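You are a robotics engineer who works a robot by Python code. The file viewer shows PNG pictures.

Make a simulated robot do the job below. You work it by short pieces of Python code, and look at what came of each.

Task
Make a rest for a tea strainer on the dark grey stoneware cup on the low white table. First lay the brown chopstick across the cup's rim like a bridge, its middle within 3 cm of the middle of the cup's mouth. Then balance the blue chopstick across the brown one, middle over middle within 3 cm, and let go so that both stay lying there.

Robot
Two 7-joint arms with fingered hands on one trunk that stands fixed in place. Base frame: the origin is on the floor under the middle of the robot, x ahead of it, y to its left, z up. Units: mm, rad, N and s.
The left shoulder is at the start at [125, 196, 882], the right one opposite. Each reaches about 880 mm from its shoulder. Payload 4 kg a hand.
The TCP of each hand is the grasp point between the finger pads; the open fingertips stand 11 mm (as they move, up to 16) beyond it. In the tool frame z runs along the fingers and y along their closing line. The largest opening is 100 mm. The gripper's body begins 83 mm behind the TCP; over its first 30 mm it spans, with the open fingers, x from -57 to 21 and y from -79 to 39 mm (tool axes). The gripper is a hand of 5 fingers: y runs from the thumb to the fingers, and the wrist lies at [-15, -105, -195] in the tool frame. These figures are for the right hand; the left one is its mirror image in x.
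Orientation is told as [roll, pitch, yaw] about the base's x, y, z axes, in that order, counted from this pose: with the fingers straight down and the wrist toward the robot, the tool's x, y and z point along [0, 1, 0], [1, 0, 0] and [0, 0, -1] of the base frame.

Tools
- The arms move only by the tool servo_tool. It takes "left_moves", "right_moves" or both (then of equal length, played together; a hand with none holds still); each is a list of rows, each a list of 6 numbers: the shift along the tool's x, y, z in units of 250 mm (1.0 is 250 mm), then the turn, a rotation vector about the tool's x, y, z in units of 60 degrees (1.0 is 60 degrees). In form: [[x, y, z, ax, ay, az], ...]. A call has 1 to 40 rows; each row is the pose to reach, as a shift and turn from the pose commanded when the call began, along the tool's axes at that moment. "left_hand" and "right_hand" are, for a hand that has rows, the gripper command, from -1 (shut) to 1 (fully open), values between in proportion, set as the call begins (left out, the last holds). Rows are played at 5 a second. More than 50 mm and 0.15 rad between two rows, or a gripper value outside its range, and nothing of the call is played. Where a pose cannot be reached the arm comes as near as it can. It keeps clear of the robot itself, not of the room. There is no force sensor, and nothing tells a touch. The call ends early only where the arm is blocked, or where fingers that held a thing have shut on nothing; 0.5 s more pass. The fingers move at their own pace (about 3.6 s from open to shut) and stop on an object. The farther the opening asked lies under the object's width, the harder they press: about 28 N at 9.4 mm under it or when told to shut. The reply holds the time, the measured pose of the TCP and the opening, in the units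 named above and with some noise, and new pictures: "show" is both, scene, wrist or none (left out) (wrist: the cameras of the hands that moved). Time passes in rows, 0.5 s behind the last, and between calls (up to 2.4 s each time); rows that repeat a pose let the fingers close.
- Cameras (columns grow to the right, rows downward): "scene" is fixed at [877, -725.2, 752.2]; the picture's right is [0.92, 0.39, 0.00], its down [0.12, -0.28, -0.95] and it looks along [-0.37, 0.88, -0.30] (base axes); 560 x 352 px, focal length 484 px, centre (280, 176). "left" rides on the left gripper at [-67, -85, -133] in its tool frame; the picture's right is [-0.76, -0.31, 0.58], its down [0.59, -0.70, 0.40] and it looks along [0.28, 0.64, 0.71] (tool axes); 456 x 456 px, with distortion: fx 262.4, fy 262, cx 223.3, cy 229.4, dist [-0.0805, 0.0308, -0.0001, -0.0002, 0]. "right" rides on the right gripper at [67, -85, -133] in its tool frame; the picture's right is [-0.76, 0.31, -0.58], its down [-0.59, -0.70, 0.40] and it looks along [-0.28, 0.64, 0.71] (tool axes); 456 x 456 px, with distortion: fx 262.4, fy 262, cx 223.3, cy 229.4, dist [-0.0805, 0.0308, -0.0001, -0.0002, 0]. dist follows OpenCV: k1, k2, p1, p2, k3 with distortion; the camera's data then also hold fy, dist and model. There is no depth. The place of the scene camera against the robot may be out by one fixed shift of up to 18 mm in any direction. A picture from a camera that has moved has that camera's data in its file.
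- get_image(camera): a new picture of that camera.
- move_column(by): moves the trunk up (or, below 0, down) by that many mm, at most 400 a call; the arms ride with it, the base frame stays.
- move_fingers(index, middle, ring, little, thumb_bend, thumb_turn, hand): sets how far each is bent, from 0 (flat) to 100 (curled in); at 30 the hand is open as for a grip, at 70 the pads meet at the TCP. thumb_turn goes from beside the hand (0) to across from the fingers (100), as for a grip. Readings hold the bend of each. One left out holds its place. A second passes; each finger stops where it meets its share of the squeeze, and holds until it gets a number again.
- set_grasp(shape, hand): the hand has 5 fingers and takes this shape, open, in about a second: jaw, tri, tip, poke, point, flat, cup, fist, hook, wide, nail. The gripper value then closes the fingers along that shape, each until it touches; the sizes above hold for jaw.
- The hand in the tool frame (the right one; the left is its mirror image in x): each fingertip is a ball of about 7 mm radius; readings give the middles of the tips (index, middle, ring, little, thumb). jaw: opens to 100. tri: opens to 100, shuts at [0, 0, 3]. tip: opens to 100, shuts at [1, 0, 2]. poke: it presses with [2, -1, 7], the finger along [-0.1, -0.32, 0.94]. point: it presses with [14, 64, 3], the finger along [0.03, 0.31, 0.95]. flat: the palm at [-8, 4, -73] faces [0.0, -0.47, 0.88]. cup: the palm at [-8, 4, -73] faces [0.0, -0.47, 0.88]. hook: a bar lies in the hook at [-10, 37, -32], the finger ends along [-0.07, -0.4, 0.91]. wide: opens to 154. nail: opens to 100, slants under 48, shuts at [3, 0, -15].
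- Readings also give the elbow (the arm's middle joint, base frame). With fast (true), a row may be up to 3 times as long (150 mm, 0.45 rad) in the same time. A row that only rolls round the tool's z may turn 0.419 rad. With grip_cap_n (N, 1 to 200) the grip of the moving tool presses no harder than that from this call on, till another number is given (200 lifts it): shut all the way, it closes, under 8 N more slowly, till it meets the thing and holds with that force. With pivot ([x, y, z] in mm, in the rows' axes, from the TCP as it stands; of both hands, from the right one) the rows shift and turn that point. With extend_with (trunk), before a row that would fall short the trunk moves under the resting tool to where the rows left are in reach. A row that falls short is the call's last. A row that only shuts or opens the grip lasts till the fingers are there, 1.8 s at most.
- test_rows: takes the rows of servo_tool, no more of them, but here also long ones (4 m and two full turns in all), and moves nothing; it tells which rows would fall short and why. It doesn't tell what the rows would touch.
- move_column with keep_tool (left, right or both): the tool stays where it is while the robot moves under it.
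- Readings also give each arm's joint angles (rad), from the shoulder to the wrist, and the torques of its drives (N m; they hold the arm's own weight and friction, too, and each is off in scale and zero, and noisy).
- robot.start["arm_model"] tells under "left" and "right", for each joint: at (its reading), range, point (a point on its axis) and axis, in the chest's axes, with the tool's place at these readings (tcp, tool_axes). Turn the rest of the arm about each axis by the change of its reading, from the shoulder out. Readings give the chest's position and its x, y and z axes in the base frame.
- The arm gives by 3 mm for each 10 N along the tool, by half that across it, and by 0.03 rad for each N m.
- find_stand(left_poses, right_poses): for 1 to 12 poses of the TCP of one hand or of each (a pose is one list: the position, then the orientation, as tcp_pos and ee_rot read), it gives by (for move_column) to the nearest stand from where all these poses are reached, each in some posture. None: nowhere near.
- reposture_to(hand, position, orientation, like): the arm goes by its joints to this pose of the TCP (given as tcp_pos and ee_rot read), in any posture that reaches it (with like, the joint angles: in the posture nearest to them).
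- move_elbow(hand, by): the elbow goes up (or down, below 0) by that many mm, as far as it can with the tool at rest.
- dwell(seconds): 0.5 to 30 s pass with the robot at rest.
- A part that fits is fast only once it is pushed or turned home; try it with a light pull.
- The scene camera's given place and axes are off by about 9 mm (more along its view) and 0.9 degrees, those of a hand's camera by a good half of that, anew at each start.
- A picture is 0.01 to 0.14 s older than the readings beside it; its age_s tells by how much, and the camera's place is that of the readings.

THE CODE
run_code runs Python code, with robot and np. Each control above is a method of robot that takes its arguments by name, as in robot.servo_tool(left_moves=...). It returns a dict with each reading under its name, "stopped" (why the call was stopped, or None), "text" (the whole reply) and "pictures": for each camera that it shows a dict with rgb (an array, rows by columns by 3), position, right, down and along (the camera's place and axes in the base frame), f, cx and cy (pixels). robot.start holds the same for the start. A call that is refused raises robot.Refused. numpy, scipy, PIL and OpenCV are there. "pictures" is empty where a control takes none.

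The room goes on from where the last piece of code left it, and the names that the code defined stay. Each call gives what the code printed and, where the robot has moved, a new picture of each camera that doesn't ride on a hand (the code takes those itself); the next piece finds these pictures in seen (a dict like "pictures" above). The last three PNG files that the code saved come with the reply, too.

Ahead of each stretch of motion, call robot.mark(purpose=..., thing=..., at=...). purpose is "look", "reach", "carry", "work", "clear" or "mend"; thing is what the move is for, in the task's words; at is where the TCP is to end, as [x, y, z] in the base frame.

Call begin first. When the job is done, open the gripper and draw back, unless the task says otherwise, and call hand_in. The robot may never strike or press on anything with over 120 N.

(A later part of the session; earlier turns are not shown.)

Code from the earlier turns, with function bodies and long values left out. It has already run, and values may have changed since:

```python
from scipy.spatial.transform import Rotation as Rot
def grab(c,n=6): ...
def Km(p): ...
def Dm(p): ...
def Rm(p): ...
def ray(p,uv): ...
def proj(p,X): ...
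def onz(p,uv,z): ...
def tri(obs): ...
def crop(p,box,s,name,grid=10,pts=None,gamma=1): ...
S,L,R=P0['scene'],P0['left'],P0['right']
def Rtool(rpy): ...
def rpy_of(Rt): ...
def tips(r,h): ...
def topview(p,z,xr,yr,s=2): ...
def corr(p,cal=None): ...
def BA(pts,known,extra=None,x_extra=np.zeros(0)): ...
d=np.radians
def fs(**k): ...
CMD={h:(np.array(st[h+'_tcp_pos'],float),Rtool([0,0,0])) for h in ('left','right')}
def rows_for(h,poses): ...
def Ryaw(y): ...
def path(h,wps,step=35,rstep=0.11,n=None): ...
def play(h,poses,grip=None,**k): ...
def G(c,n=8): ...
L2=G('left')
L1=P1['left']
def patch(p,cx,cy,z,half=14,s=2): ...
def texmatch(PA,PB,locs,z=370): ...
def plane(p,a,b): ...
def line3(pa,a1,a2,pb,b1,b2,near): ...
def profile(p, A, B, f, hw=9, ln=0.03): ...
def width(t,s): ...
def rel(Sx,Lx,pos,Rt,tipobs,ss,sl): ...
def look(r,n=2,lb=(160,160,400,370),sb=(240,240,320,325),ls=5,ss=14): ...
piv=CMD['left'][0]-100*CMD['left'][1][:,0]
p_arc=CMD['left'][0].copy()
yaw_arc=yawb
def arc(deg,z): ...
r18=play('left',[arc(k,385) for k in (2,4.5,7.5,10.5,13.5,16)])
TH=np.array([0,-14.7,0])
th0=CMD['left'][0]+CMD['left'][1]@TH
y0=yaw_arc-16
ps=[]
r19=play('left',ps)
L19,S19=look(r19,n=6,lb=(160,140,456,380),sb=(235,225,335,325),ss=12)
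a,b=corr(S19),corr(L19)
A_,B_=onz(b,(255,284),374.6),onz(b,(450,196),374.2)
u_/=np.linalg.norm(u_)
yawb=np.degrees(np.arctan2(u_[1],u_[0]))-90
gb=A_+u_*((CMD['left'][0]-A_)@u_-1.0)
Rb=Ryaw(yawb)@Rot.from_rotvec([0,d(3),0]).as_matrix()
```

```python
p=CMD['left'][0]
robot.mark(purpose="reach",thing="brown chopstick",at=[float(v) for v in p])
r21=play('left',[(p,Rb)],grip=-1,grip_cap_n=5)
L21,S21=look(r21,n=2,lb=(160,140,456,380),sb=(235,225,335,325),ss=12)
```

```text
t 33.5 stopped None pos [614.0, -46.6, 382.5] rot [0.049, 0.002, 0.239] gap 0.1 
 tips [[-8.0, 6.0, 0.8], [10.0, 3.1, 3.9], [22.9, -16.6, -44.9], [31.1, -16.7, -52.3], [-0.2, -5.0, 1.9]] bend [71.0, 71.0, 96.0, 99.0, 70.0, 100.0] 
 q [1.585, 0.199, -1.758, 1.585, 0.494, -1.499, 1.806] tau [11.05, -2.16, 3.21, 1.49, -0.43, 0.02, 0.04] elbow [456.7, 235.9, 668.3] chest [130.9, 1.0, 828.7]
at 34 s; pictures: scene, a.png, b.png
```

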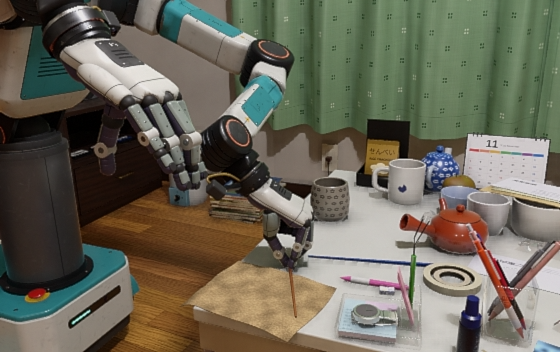

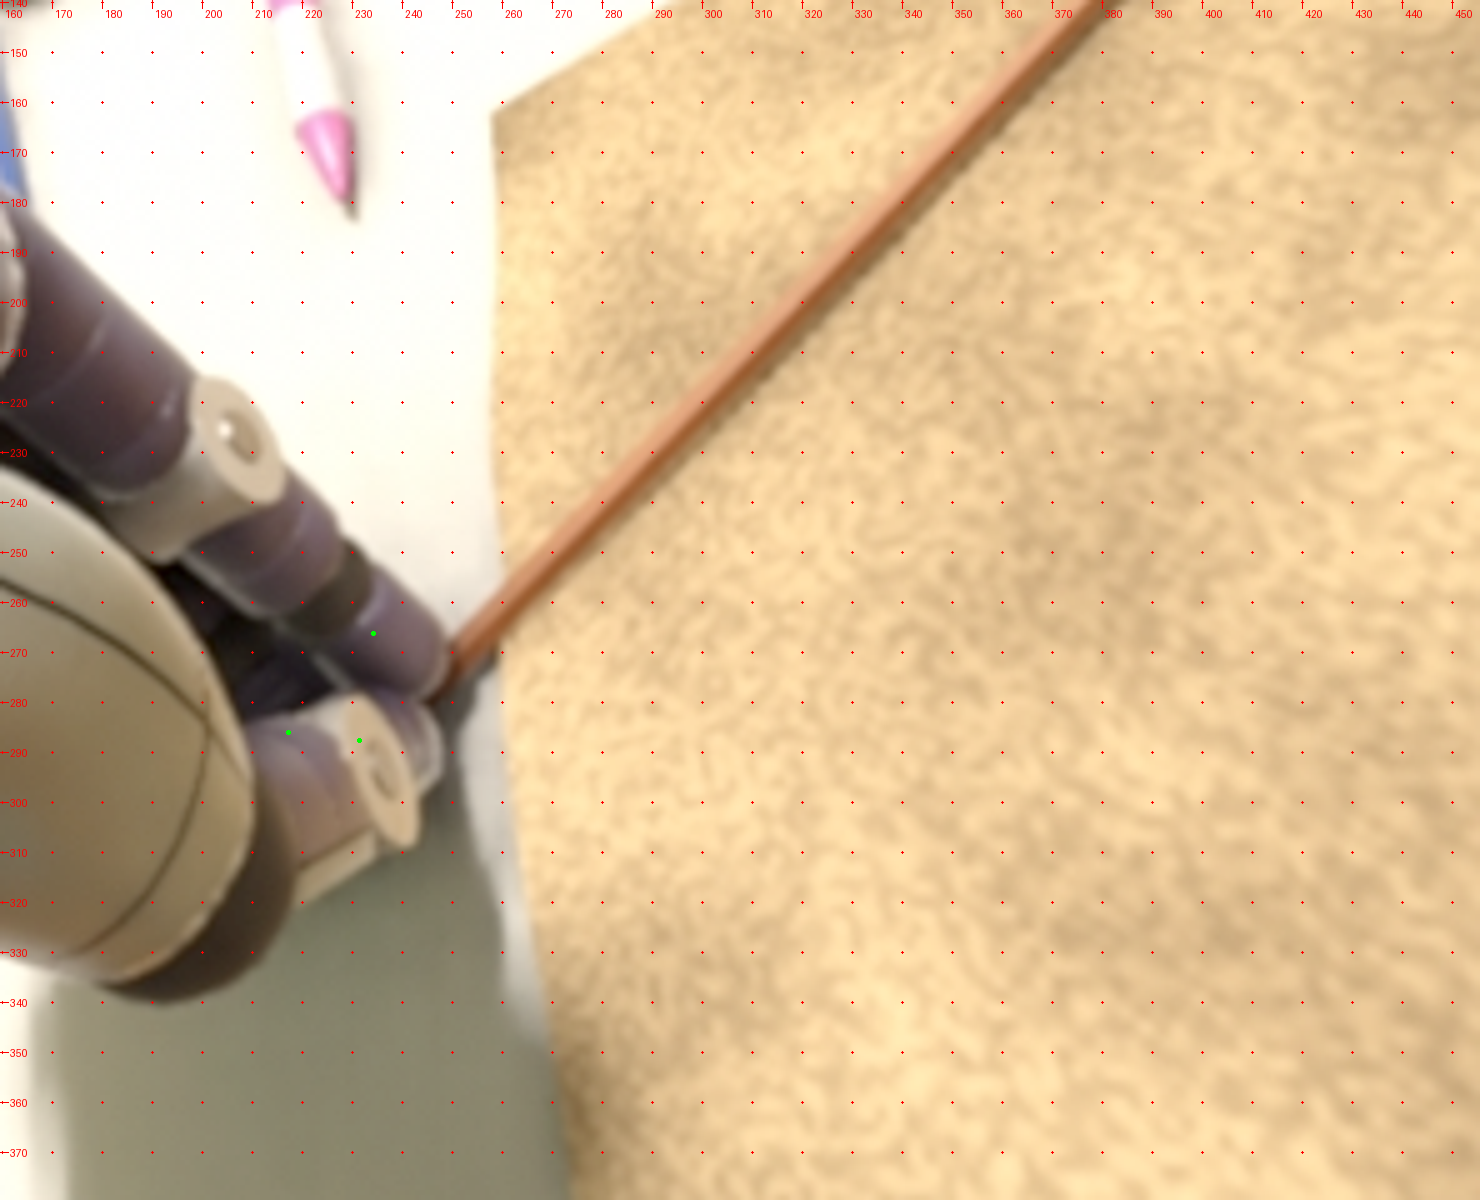

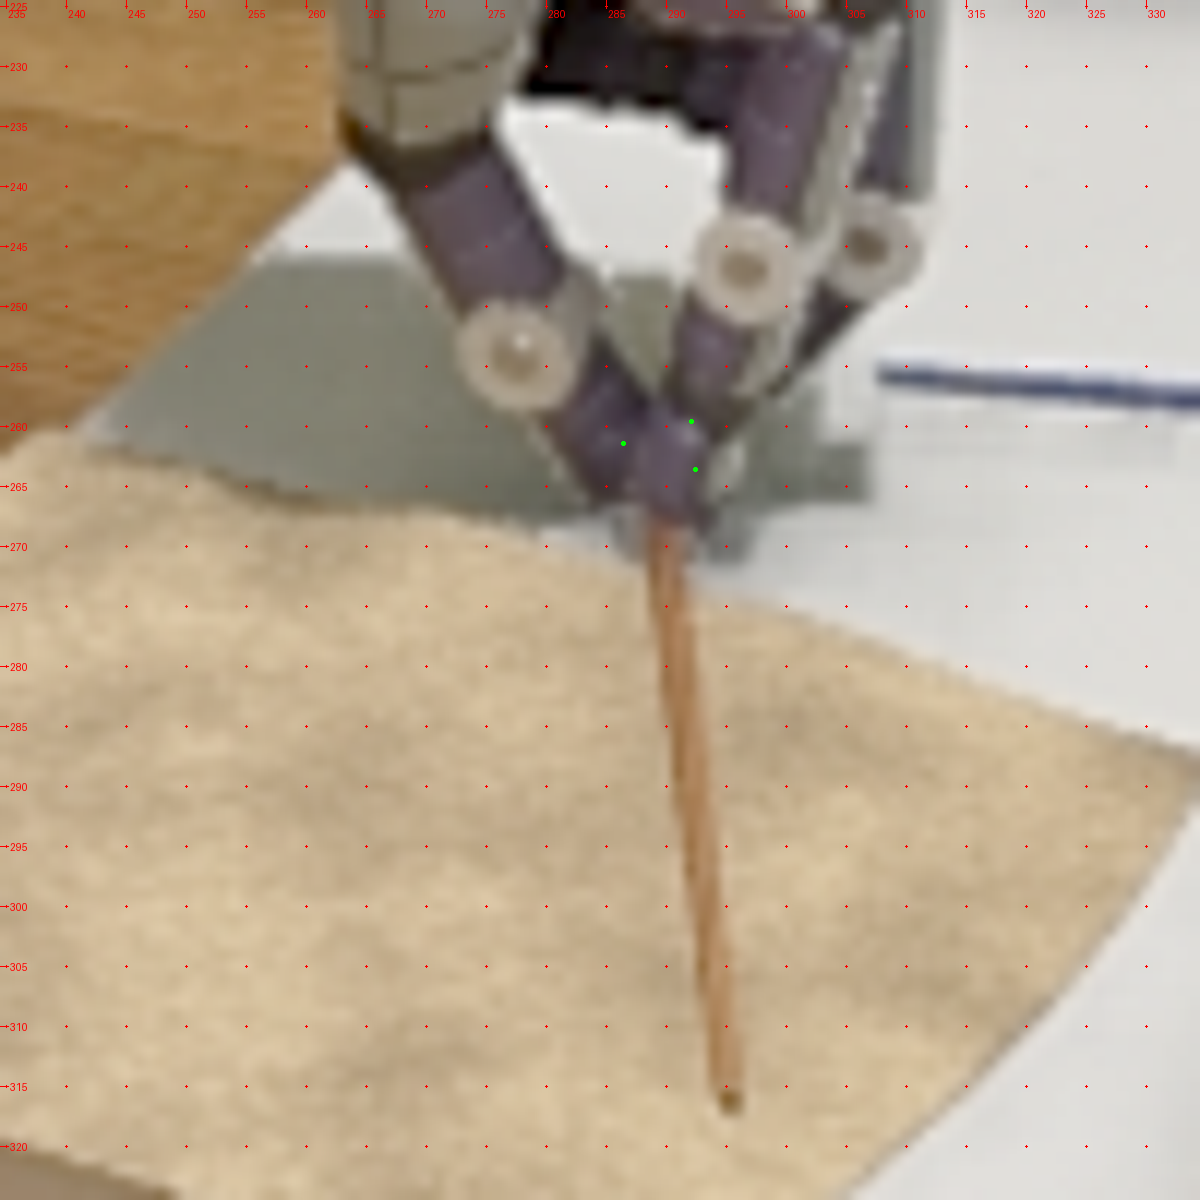

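```python
p=CMD['left'][0]+[0,0,0.4]
def Rg(yaw,roll=0,pitch=0): return Ryaw(yaw)@Rot.from_rotvec([d(pitch),0,0]).as_matrix()@Rot.from_rotvec([0,d(roll),0]).as_matrix()
Rb=Rg(22,5,2)
robot.mark(purpose="mend",thing="brown chopstick",at=[float(v) for v in p])
r22=play('left',[(p+[0,0,.6],Rg(16,3.5,0.5)),(p+[0,0,.6],Rg(20,4.5,1.5)),(p,Rb)],grip=-0.83,grip_cap_n=200)
L22,S22=look(r22,n=6,lb=(190,220,300,330),sb=(265,240,315,290),ls=10,ss=22)
```

```text
t 34.8 stopped None pos [613.5, -45.9, 382.6] rot [0.084, 0.038, 0.381] gap 10.9 
 tips [[-9.1, 11.8, 3.2], [8.2, 11.9, 4.5], [23.9, -15.6, -39.5], [33.4, -16.2, -49.1], [0.5, -12.9, 3.2]] bend [66.0, 66.0, 93.0, 96.0, 66.0, 100.0] 
 q [1.564, 0.145, -1.709, 1.501, 0.552, -1.592, 1.847] tau [10.93, -2.46, 3.01, 2.05, -0.08, 0.08, 0.03] elbow [458.3, 214.8, 662.3] chest [130.9, 1.0, 828.7]
at 35 s; pictures: scene, a.png, b.png
```

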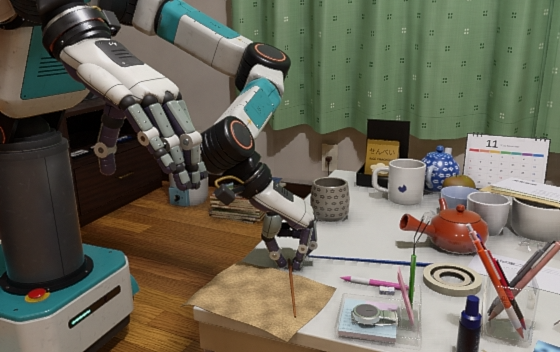

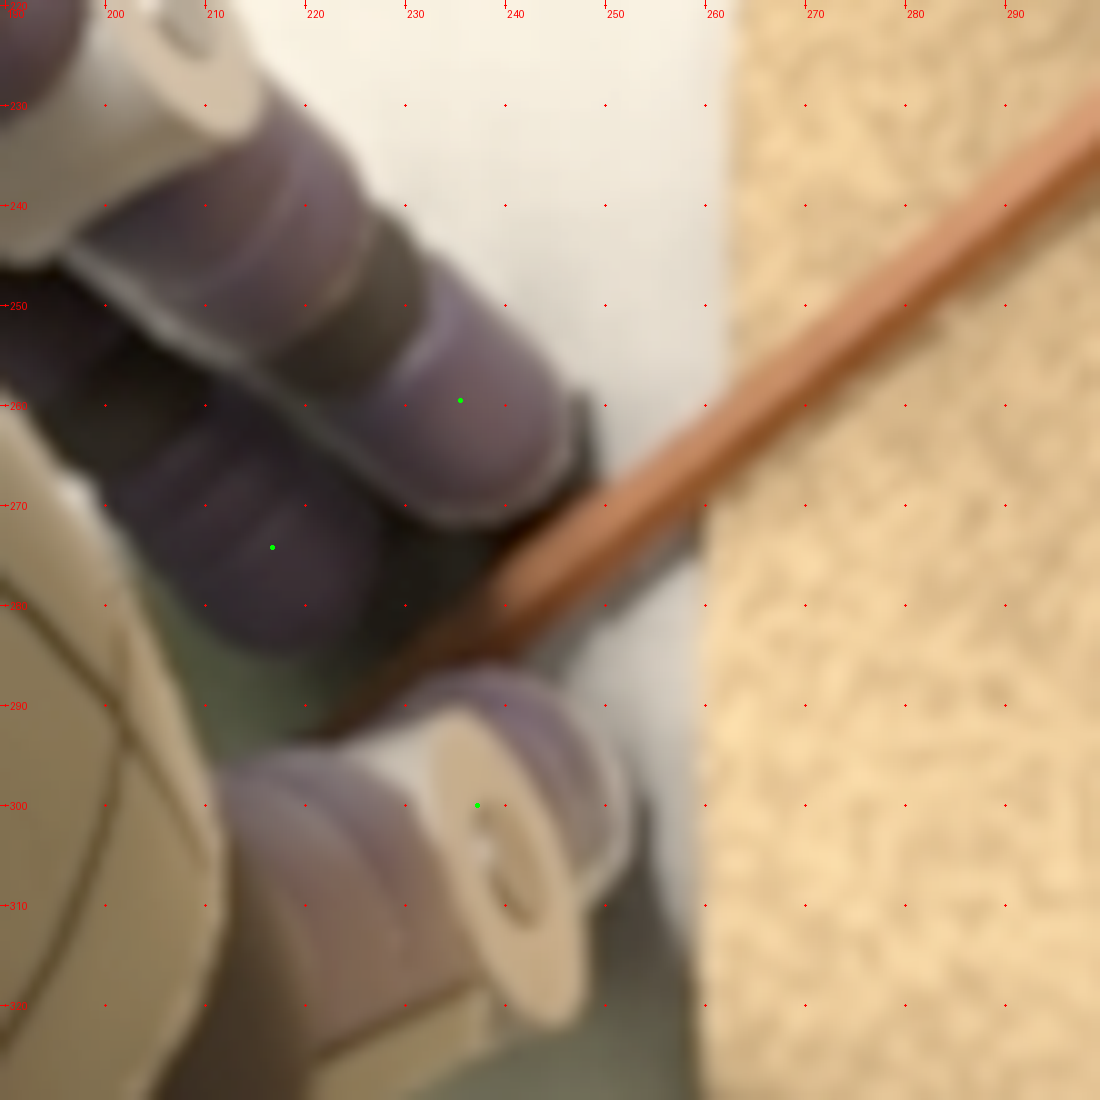

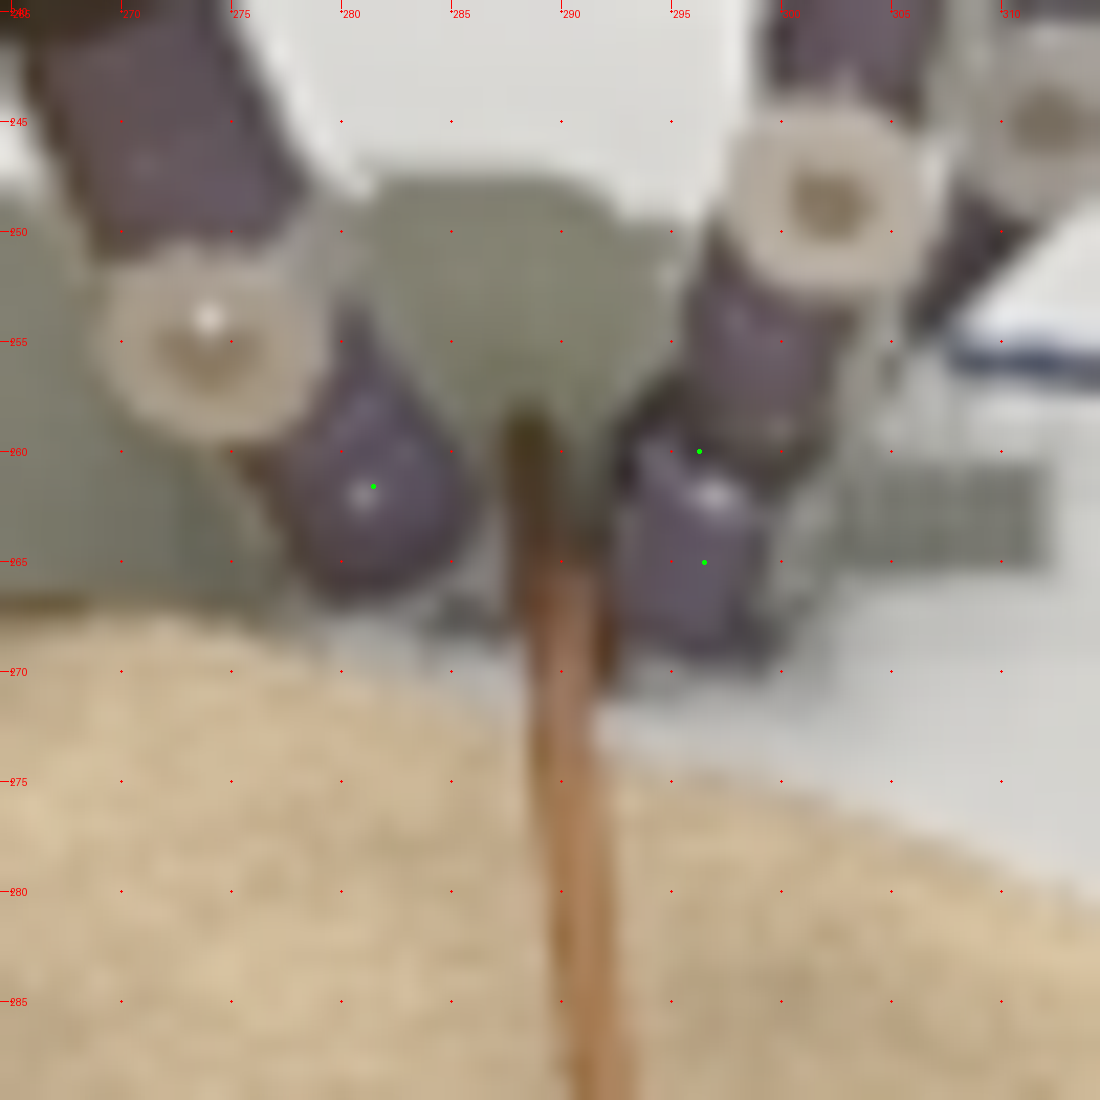

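```python
p=CMD['left'][0]+[0,0,0.9]
robot.mark(purpose="reach",thing="brown chopstick",at=[float(v) for v in p])
r23a=play('left',[(p,Rb)])
r23=play('left',[(p,Rb)],grip=-0.94,grip_cap_n=3)
L23,S23=look(r23,n=2,lb=(190,220,300,330),sb=(265,240,315,290),ls=10,ss=22)
```

```text
t 35.6 stopped None pos [612.6, -45.4, 383.1] rot [0.084, 0.037, 0.377] gap 9.0 
 tips [[-9.1, 11.8, 3.2], [9.3, 9.8, 3.0], [23.7, -17.0, -41.3], [33.5, -15.2, -50.2], [0.2, -9.2, 1.5]] bend [66.0, 68.0, 94.0, 96.0, 67.0, 100.0] 
 q [1.564, 0.147, -1.709, 1.504, 0.552, -1.595, 1.847] tau [12.66, -2.11, 3.72, 1.45, -0.87, -0.07, -0.01] elbow [458.2, 216.8, 659.7] chest [131.1, 1.0, 828.6]
t 36.5 stopped None pos [613.1, -45.3, 383.0] rot [0.084, 0.037, 0.377] gap 8.4 
 tips [[-9.1, 9.4, 1.7], [8.3, 7.5, 3.8], [24.0, -17.5, -44.2], [32.9, -17.4, -53.3], [1.0, -7.2, 2.3]] bend [70.0, 70.0, 96.0, 98.0, 73.0, 100.0] 
 q [1.564, 0.147, -1.709, 1.503, 0.552, -1.593, 1.845] tau [12.3, -3.06, 4.27, 1.89, -0.78, -0.12, 0.04] elbow [455.0, 216.2, 662.7] chest [131.1, 1.0, 828.7]
at 36 s; pictures: scene, a.png, b.png
```

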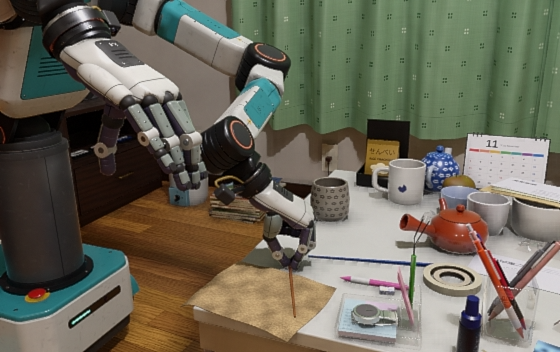

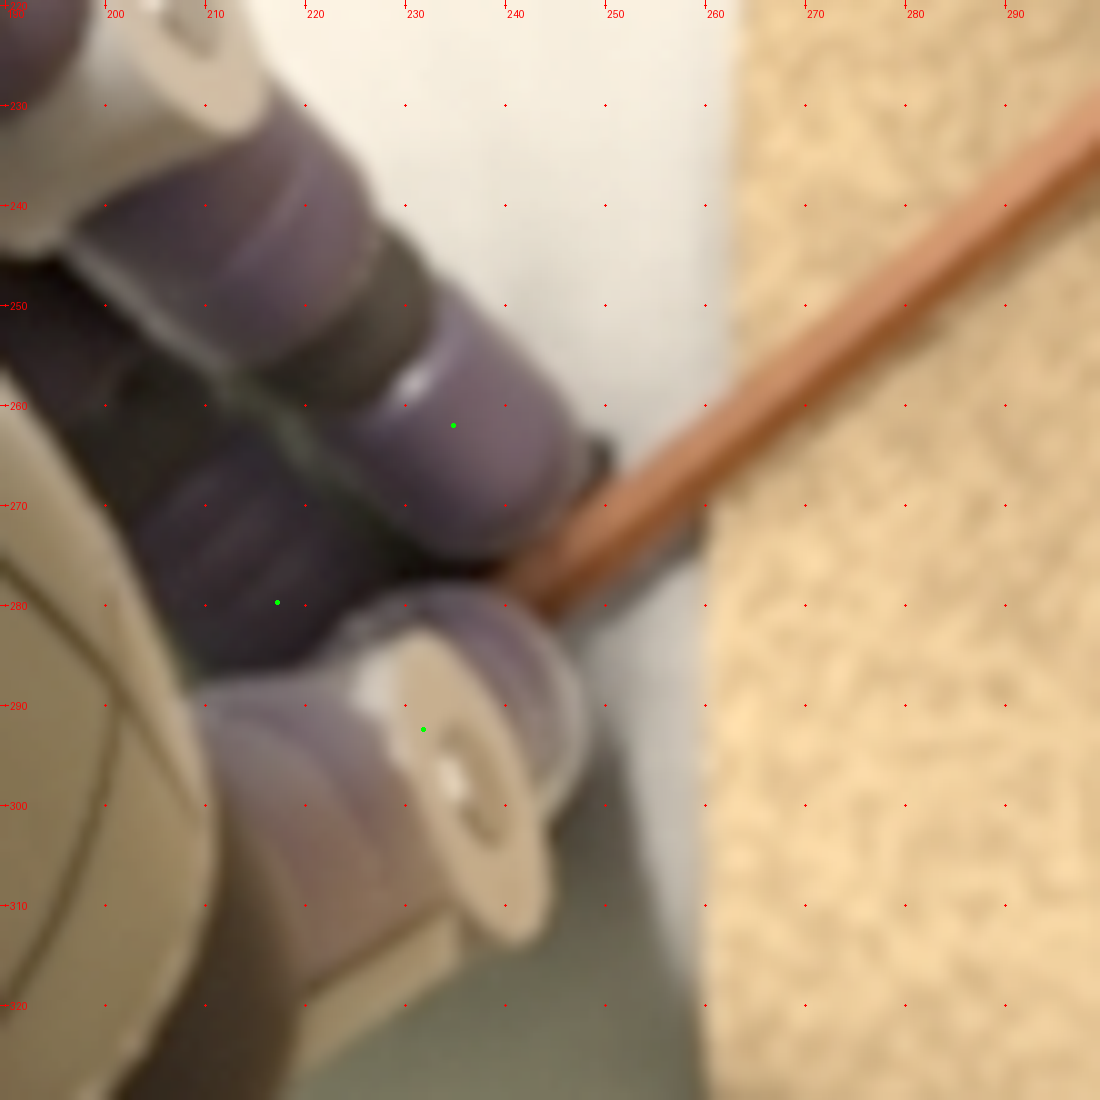

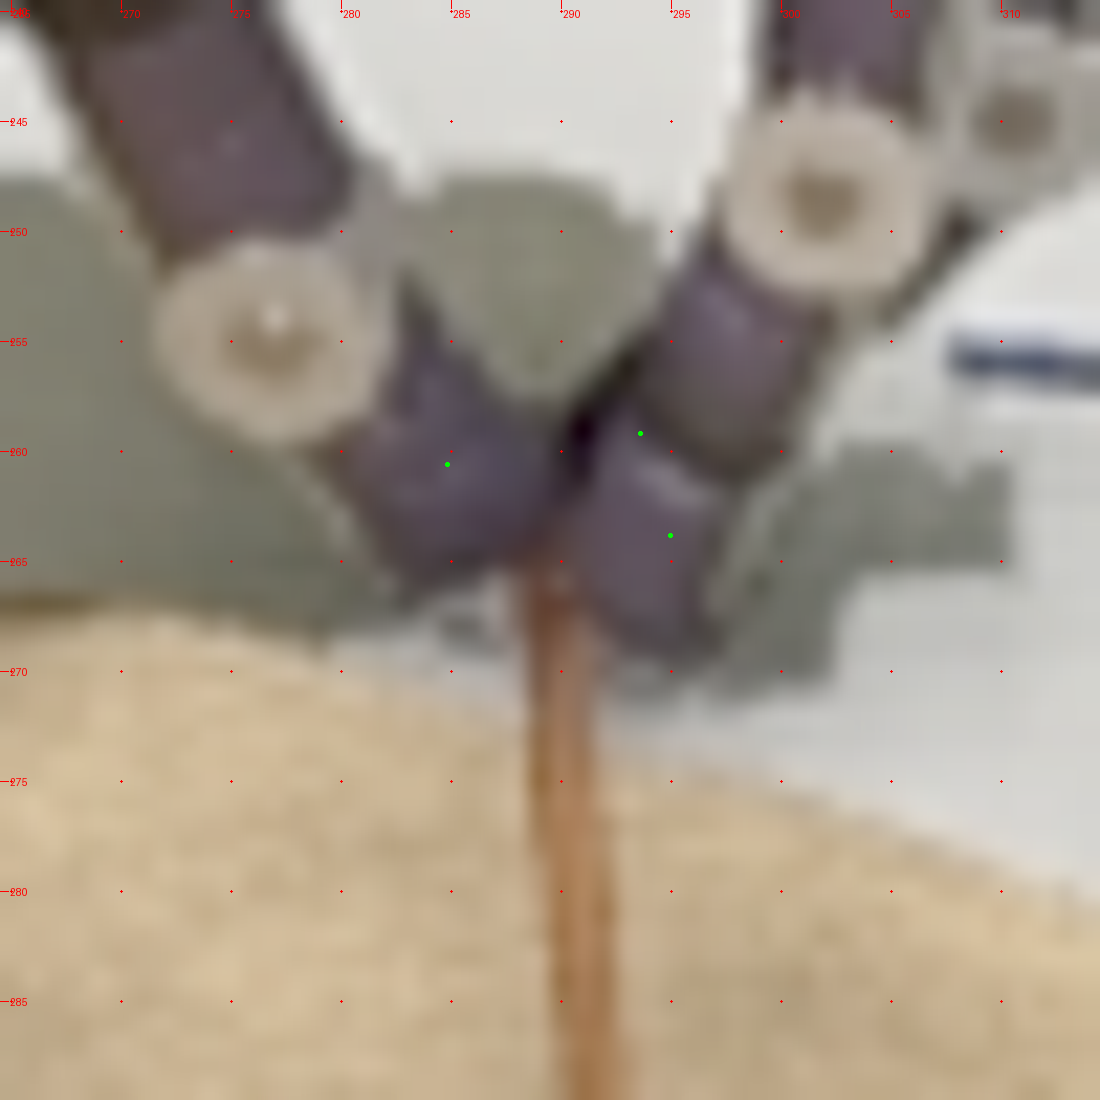

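```python
p=CMD['left'][0]
robot.mark(purpose="carry",thing="brown chopstick",at=[590,245,456])
r24=play('left',[(p+[0,0,dz],Rb) for dz in (3,10)])
L24,S24=look(r24,n=2,lb=(160,130,456,380),sb=(245,225,335,325),ss=12)
```

```text
t 37.4 stopped None pos [614.5, -46.0, 391.7] rot [0.084, 0.037, 0.377] gap 2.4 
 tips [[-10.2, 8.3, 3.0], [9.1, 8.0, 4.4], [23.7, -16.2, -41.7], [33.7, -15.8, -48.7], [-0.8, -8.0, 3.2]] bend [69.0, 69.0, 93.0, 96.0, 69.0, 100.0] 
 q [1.574, 0.152, -1.696, 1.522, 0.56, -1.613, 1.84] tau [12.31, -2.49, 4.03, 1.64, -0.77, -0.13, -0.03] elbow [455.1, 220.1, 668.8] chest [131.1, 1.0, 828.7]
at 37 s; pictures: scene, a.png, b.png
```

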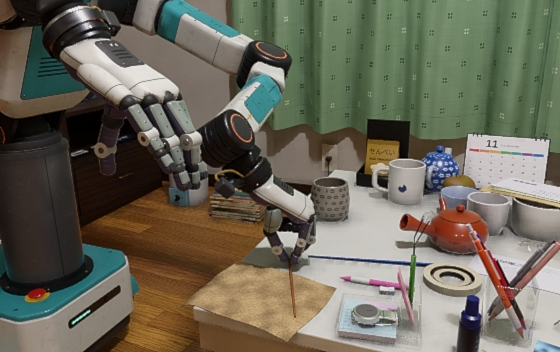

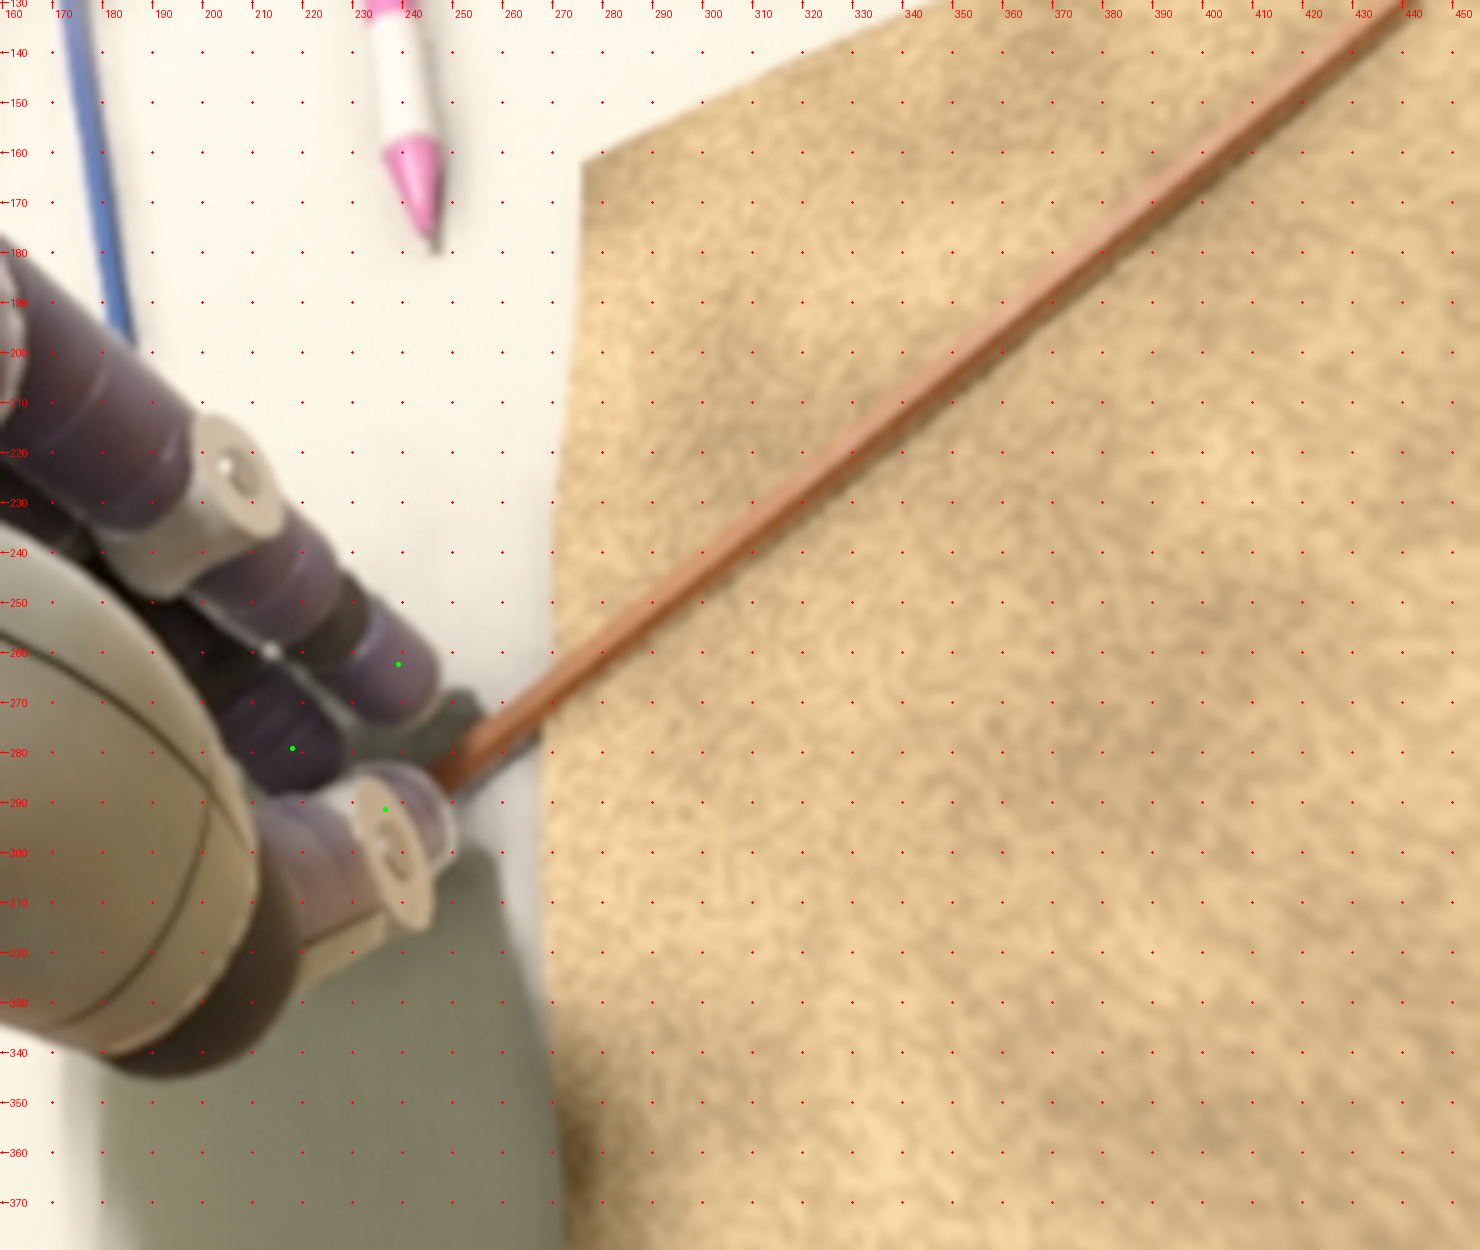

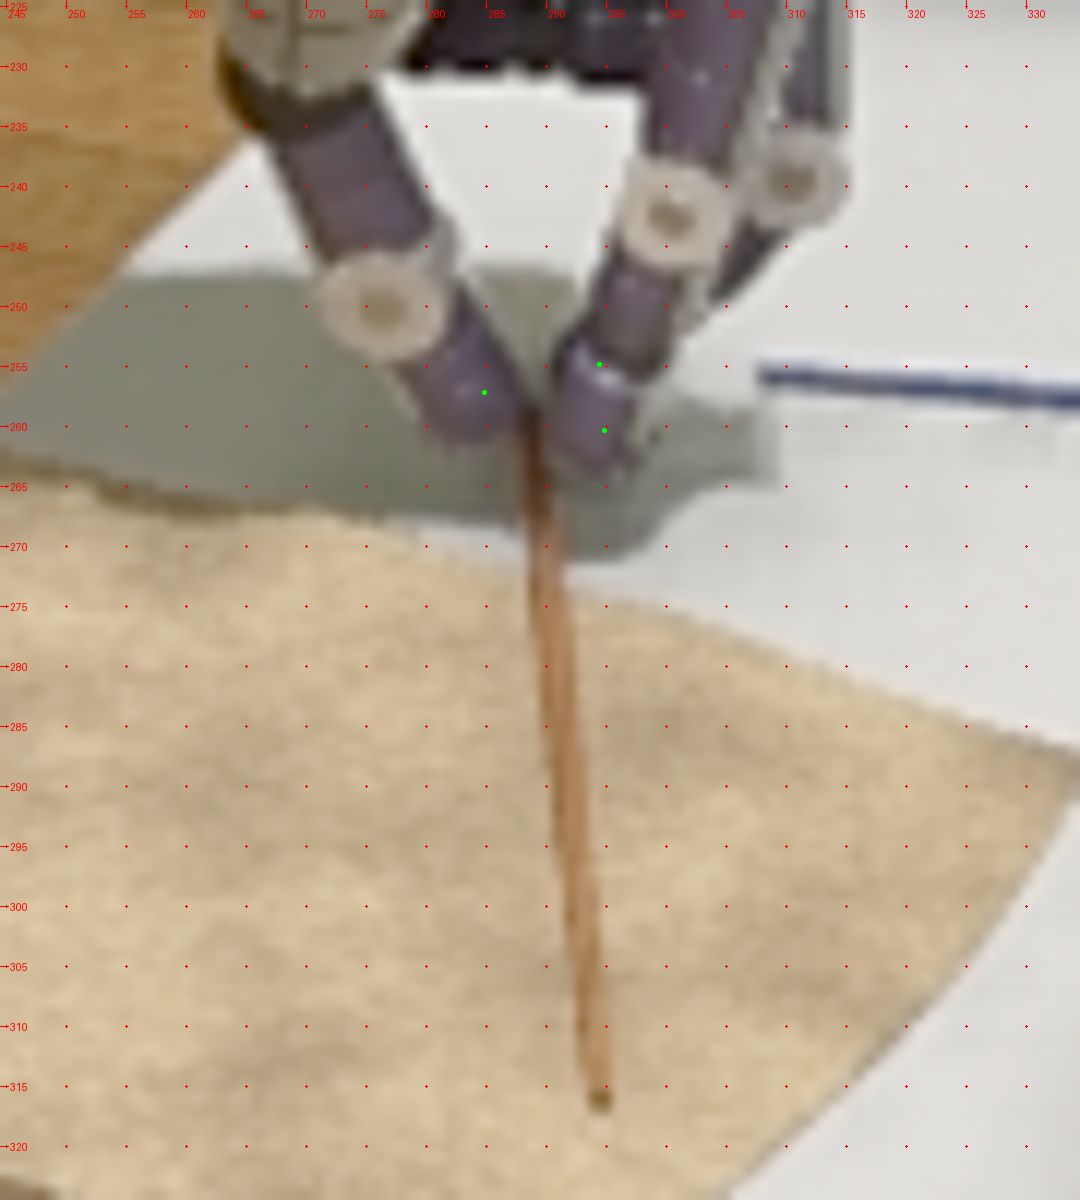

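```python
p=CMD['left'][0].copy(); p[2]=381.4
Rb=Rg(23,2.5,0)
robot.mark(purpose="mend",thing="brown chopstick",at=[float(v) for v in p])
r25a=play('left',[(p+[0,0,8],Rg(22.5,3.7,1)),(p+[0,0,3],Rb),(p,Rb)],grip=-0.75,grip_cap_n=200)
L25a=G('left',2)
crop(L25a,(190,220,300,330),10,'c.png',gamma=.7)
if r25a['left_joint torques'][4]<-0.6:
    r25=play('left',[(p,Rb)],grip=-0.975,grip_cap_n=3)
    L25,S25=look(r25,n=2,lb=(190,220,300,330),sb=(265,240,315,290),ls=10,ss=22)
```

```text
t 38.3 stopped None pos [614.1, -47.8, 381.9] rot [0.045, 0.006, 0.396] gap 11.4 
 tips [[-9.4, 12.6, 4.0], [8.7, 12.5, 3.8], [23.7, -16.2, -41.7], [33.7, -15.8, -48.7], [-0.7, -13.8, 3.1]] bend [65.0, 65.0, 93.0, 96.0, 66.0, 100.0] 
 q [1.55, 0.161, -1.709, 1.532, 0.499, -1.595, 1.897] tau [11.35, -2.79, 3.85, 1.44, -0.58, 0.03, -0.01] elbow [455.3, 220.6, 658.7] chest [130.9, 1.0, 828.8]
at 38 s; pictures: scene, c.png
```

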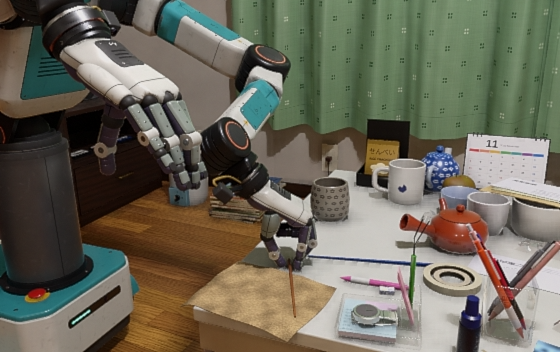

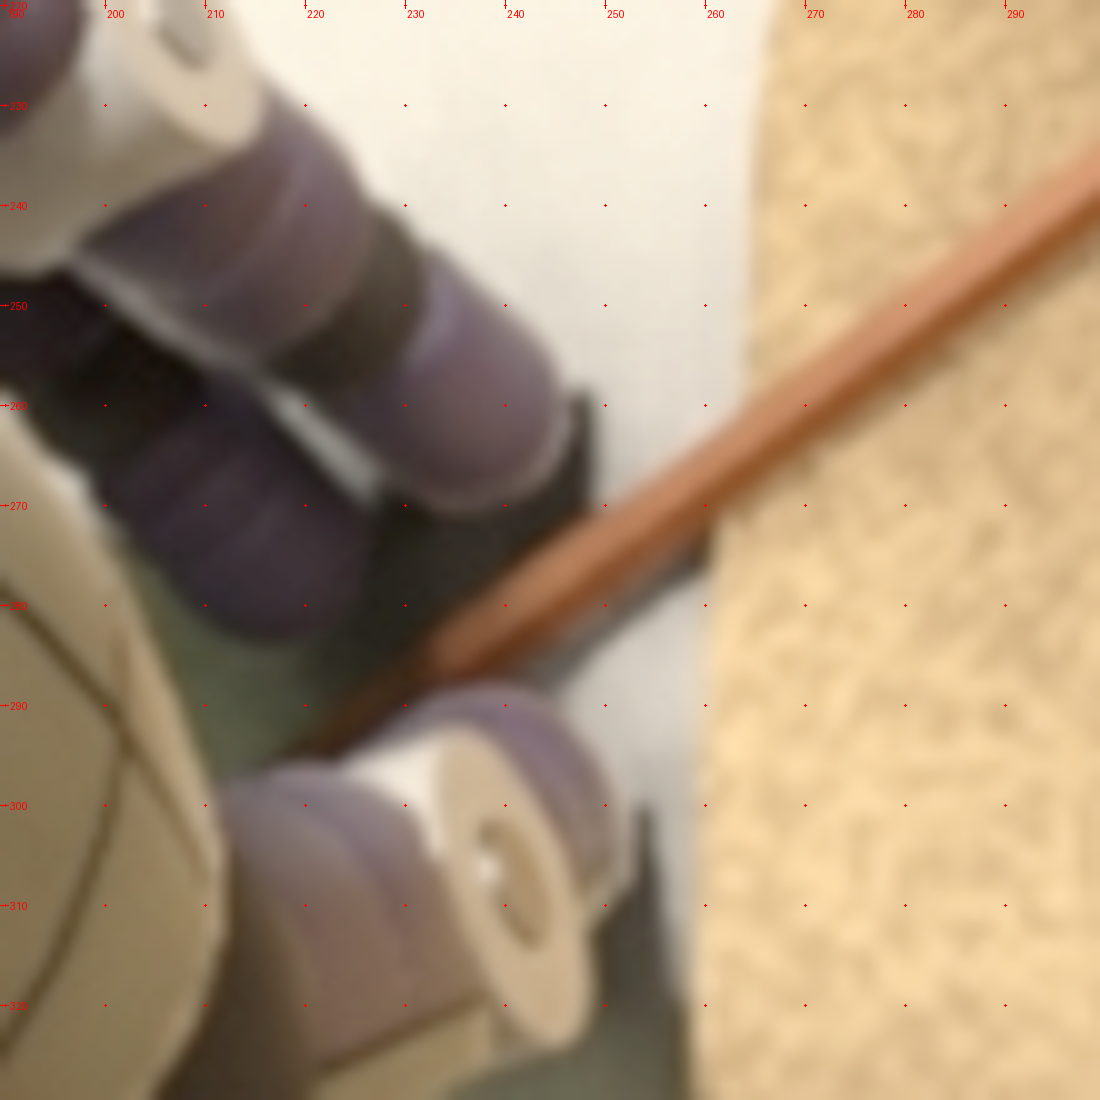

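```python
p=CMD['left'][0]+[0,0,0.35]
r25a=play('left',[(p,Rb)])
r25=play('left',[(p,Rb)],grip=-0.975,grip_cap_n=3)
L25,S25=look(r25,n=2,lb=(190,220,300,330),sb=(265,240,315,290),ls=10,ss=22)
```

```text
t 38.9 stopped None pos [613.9, -47.9, 381.6] rot [0.045, 0.007, 0.396] gap 12.4 
 tips [[-9.4, 12.6, 4.0], [8.7, 12.5, 3.8], [23.7, -16.2, -41.7], [33.7, -15.8, -48.7], [-0.7, -13.8, 3.1]] bend [65.0, 65.0, 93.0, 96.0, 65.0, 100.0] 
 q [1.55, 0.161, -1.709, 1.532, 0.501, -1.595, 1.895] tau [11.24, -1.95, 3.9, 1.76, -0.69, -0.11, -0.01] elbow [455.3, 220.6, 658.7] chest [131.0, 1.0, 828.7]
t 40.0 stopped None pos [614.1, -47.5, 381.8] rot [0.045, 0.007, 0.396] gap 0.3 
 tips [[-7.2, 3.4, 1.4], [7.7, 5.1, 3.8], [24.0, -17.5, -42.6], [33.7, -16.6, -50.6], [0.3, -6.5, 1.5]] bend [72.0, 71.0, 95.0, 97.0, 70.0, 100.0] 
 q [1.55, 0.162, -1.709, 1.534, 0.501, -1.595, 1.895] tau [11.46, -1.58, 3.1, 1.36, -0.67, -0.1, -0.01] elbow [454.9, 220.5, 659.4] chest [131.0, 1.0, 828.6]
at 40 s; pictures: scene, a.png, b.png
```

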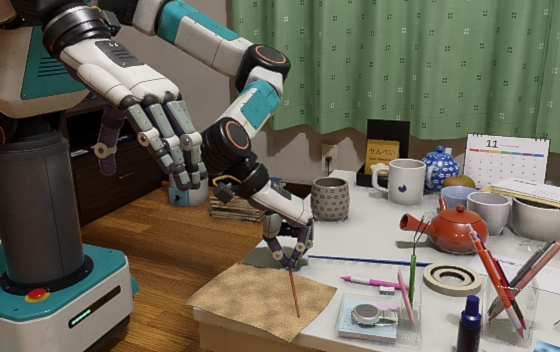

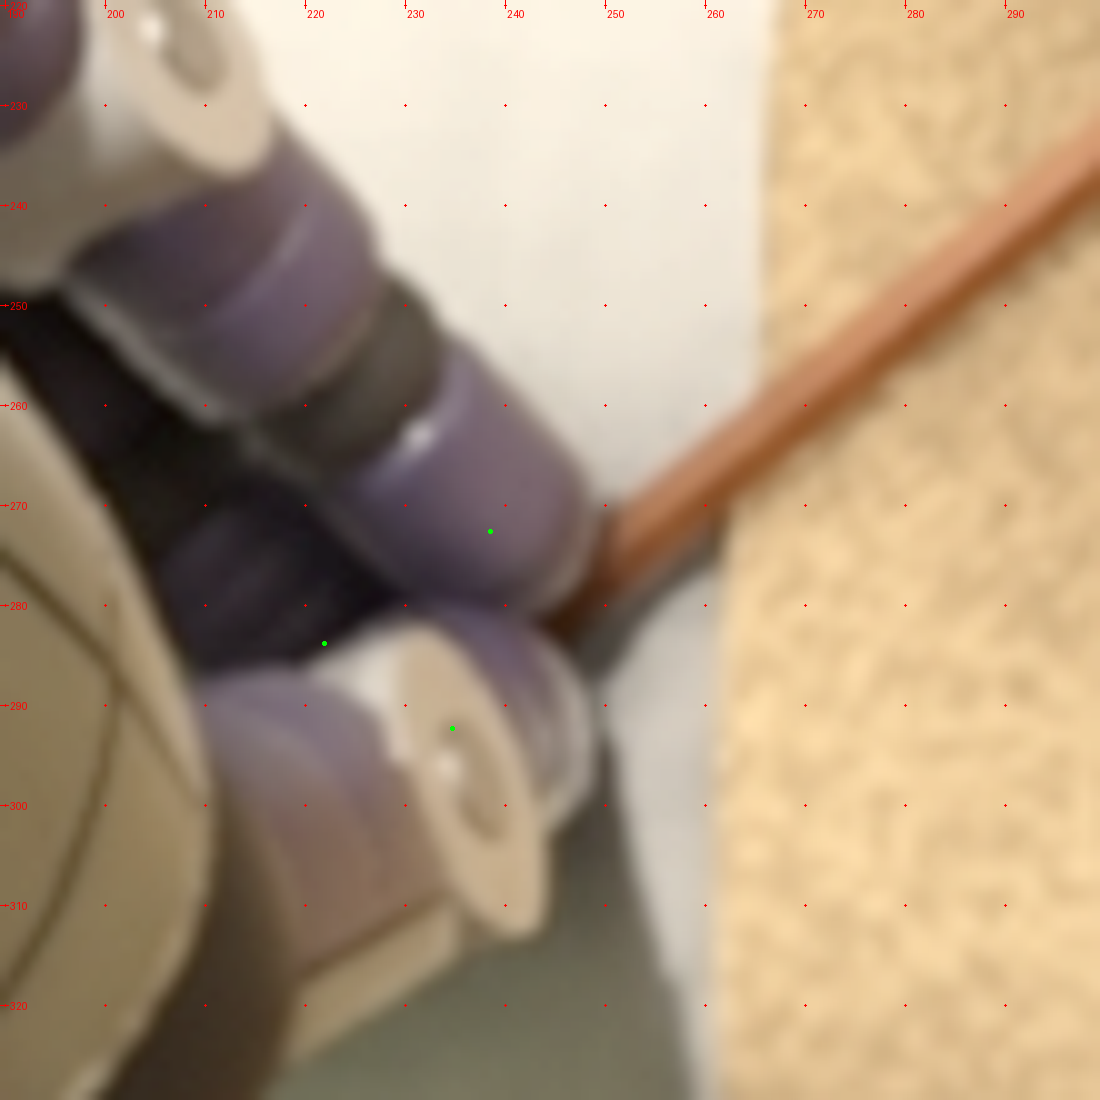

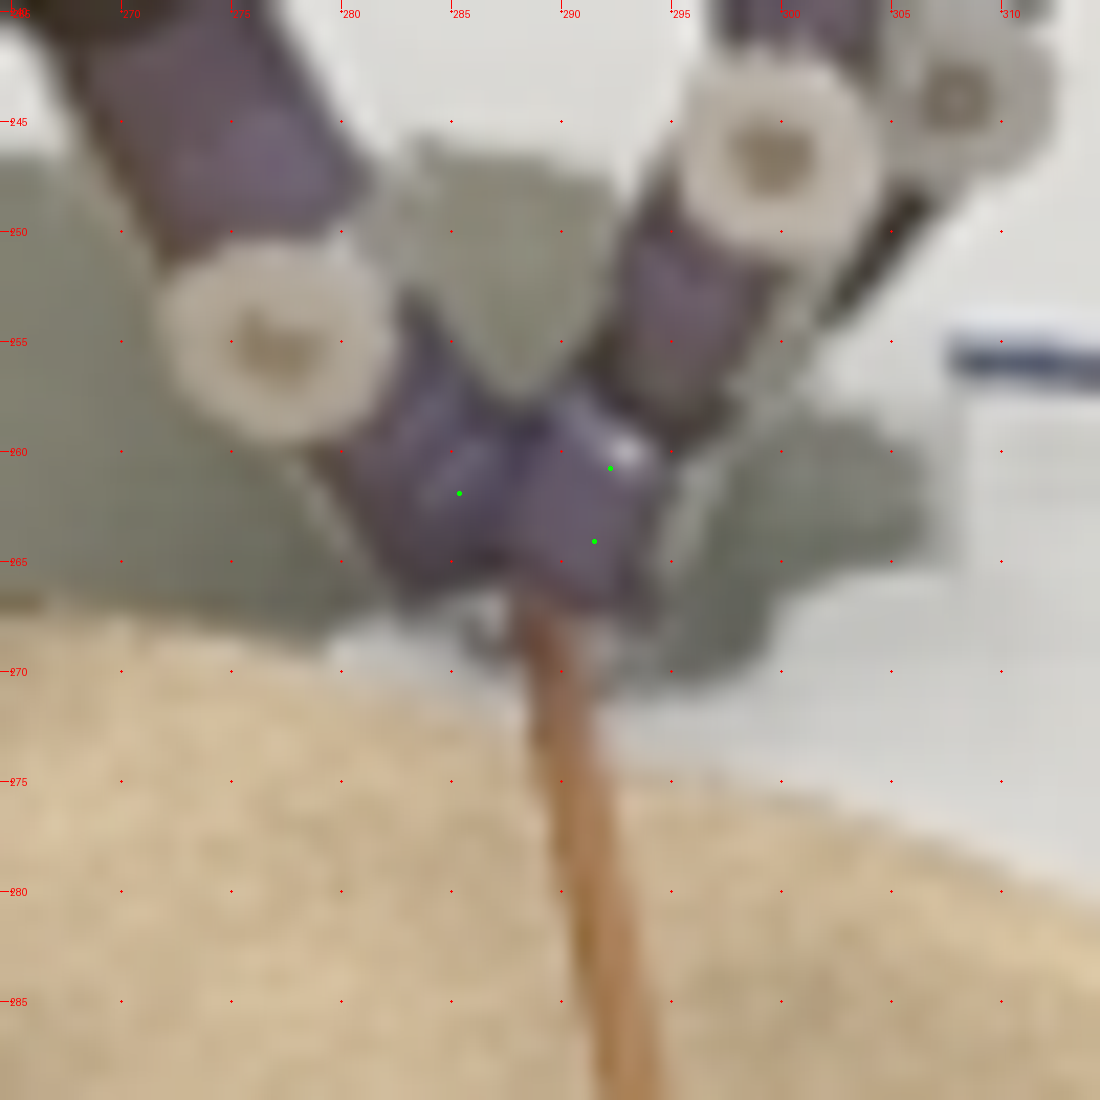

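```python
print('edge',[onz(corr(L2),uv,369.5).round(1) for uv in ((75,386),(200,404),(300,418))],[onz(corr(L1),uv,369.5).round(1) for uv in ((200,442),(330,378),(450,320))],[onz(corr(S),uv,369.5).round(1) for uv in ((241,260),(270,232),(300,203))])
for yaw in (55,65,75):
  for y in (0,40):
    ps=path('left',[([585,-10,381],Rg(35,5)),([497,y,381],Rg(yaw,5))],n=12)+[(np.array([497,y,374.]),Rg(yaw,0)),(np.array([497,y,420.]),Rg(yaw,0)),(np.array([560,130,480.]),Rg(40,0)),(np.array([590,250,452.]),Rg(20,0))]
    print(yaw,y,robot.test_rows(left_moves=rows_for('left',ps))['text'].split('\n')[0])
```

```text
edge [array([524.9, 301.8, 369.5]), array([525.9,  57.2, 369.5]), array([524.6, -44.9, 369.5])] [array([524.1, 434.1, 369.5]), array([527.1, 245.3, 369.5]), array([525.1, 118.3, 369.5])] [array([525.6, -49.7, 369.5]), array([526.4,  75. , 369.5]), array([527.3, 244.3, 369.5])]
55 0 every row is in reach
55 40 every row is in reach
65 0 every row is in reach
65 40 every row is in reach
75 0 every row is in reach
75 40 every row is in reach
at 40 s; pictures: scene
```

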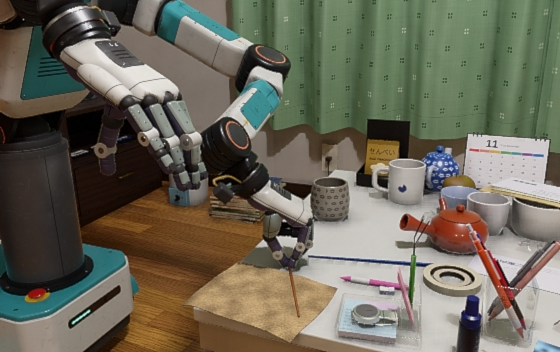

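```python
p=CMD['left'][0].copy(); ps=[]
p[2]-=0.8; ps.append((p.copy(),Rg(24,4.5)))
for st_,yaw in ((5,26),(9,28),(10,30.5),(10,33),(6,35)):
    p=p+st_*Ryaw(yaw+3)[:,0]; ps.append((p.copy(),Rg(yaw,4.5)))
robot.mark(purpose="mend",thing="brown chopstick",at=[float(v) for v in p])
r26=play('left',ps)
L26,S26=look(r26,n=3,lb=(160,130,456,380),sb=(235,215,335,325),ss=11)
```

```text
t 41.6 stopped None pos [592.6, -12.8, 383.2] rot [0.077, 0.002, 0.611] gap 0.2 
 tips [[-8.7, 2.9, 0.7], [7.8, 4.5, 3.1], [23.5, -19.5, -48.2], [31.7, -17.0, -55.9], [-0.2, -8.2, 2.9]] bend [72.0, 71.0, 98.0, 100.0, 70.0, 100.0] 
 q [1.515, 0.19, -1.677, 1.578, 0.532, -1.766, 2.044] tau [10.61, -1.41, 3.41, 1.84, -0.17, -0.25, 0.0] elbow [446.1, 232.3, 650.2] chest [130.8, -0.8, 829.0]
at 42 s; pictures: scene, a.png, b.png
```

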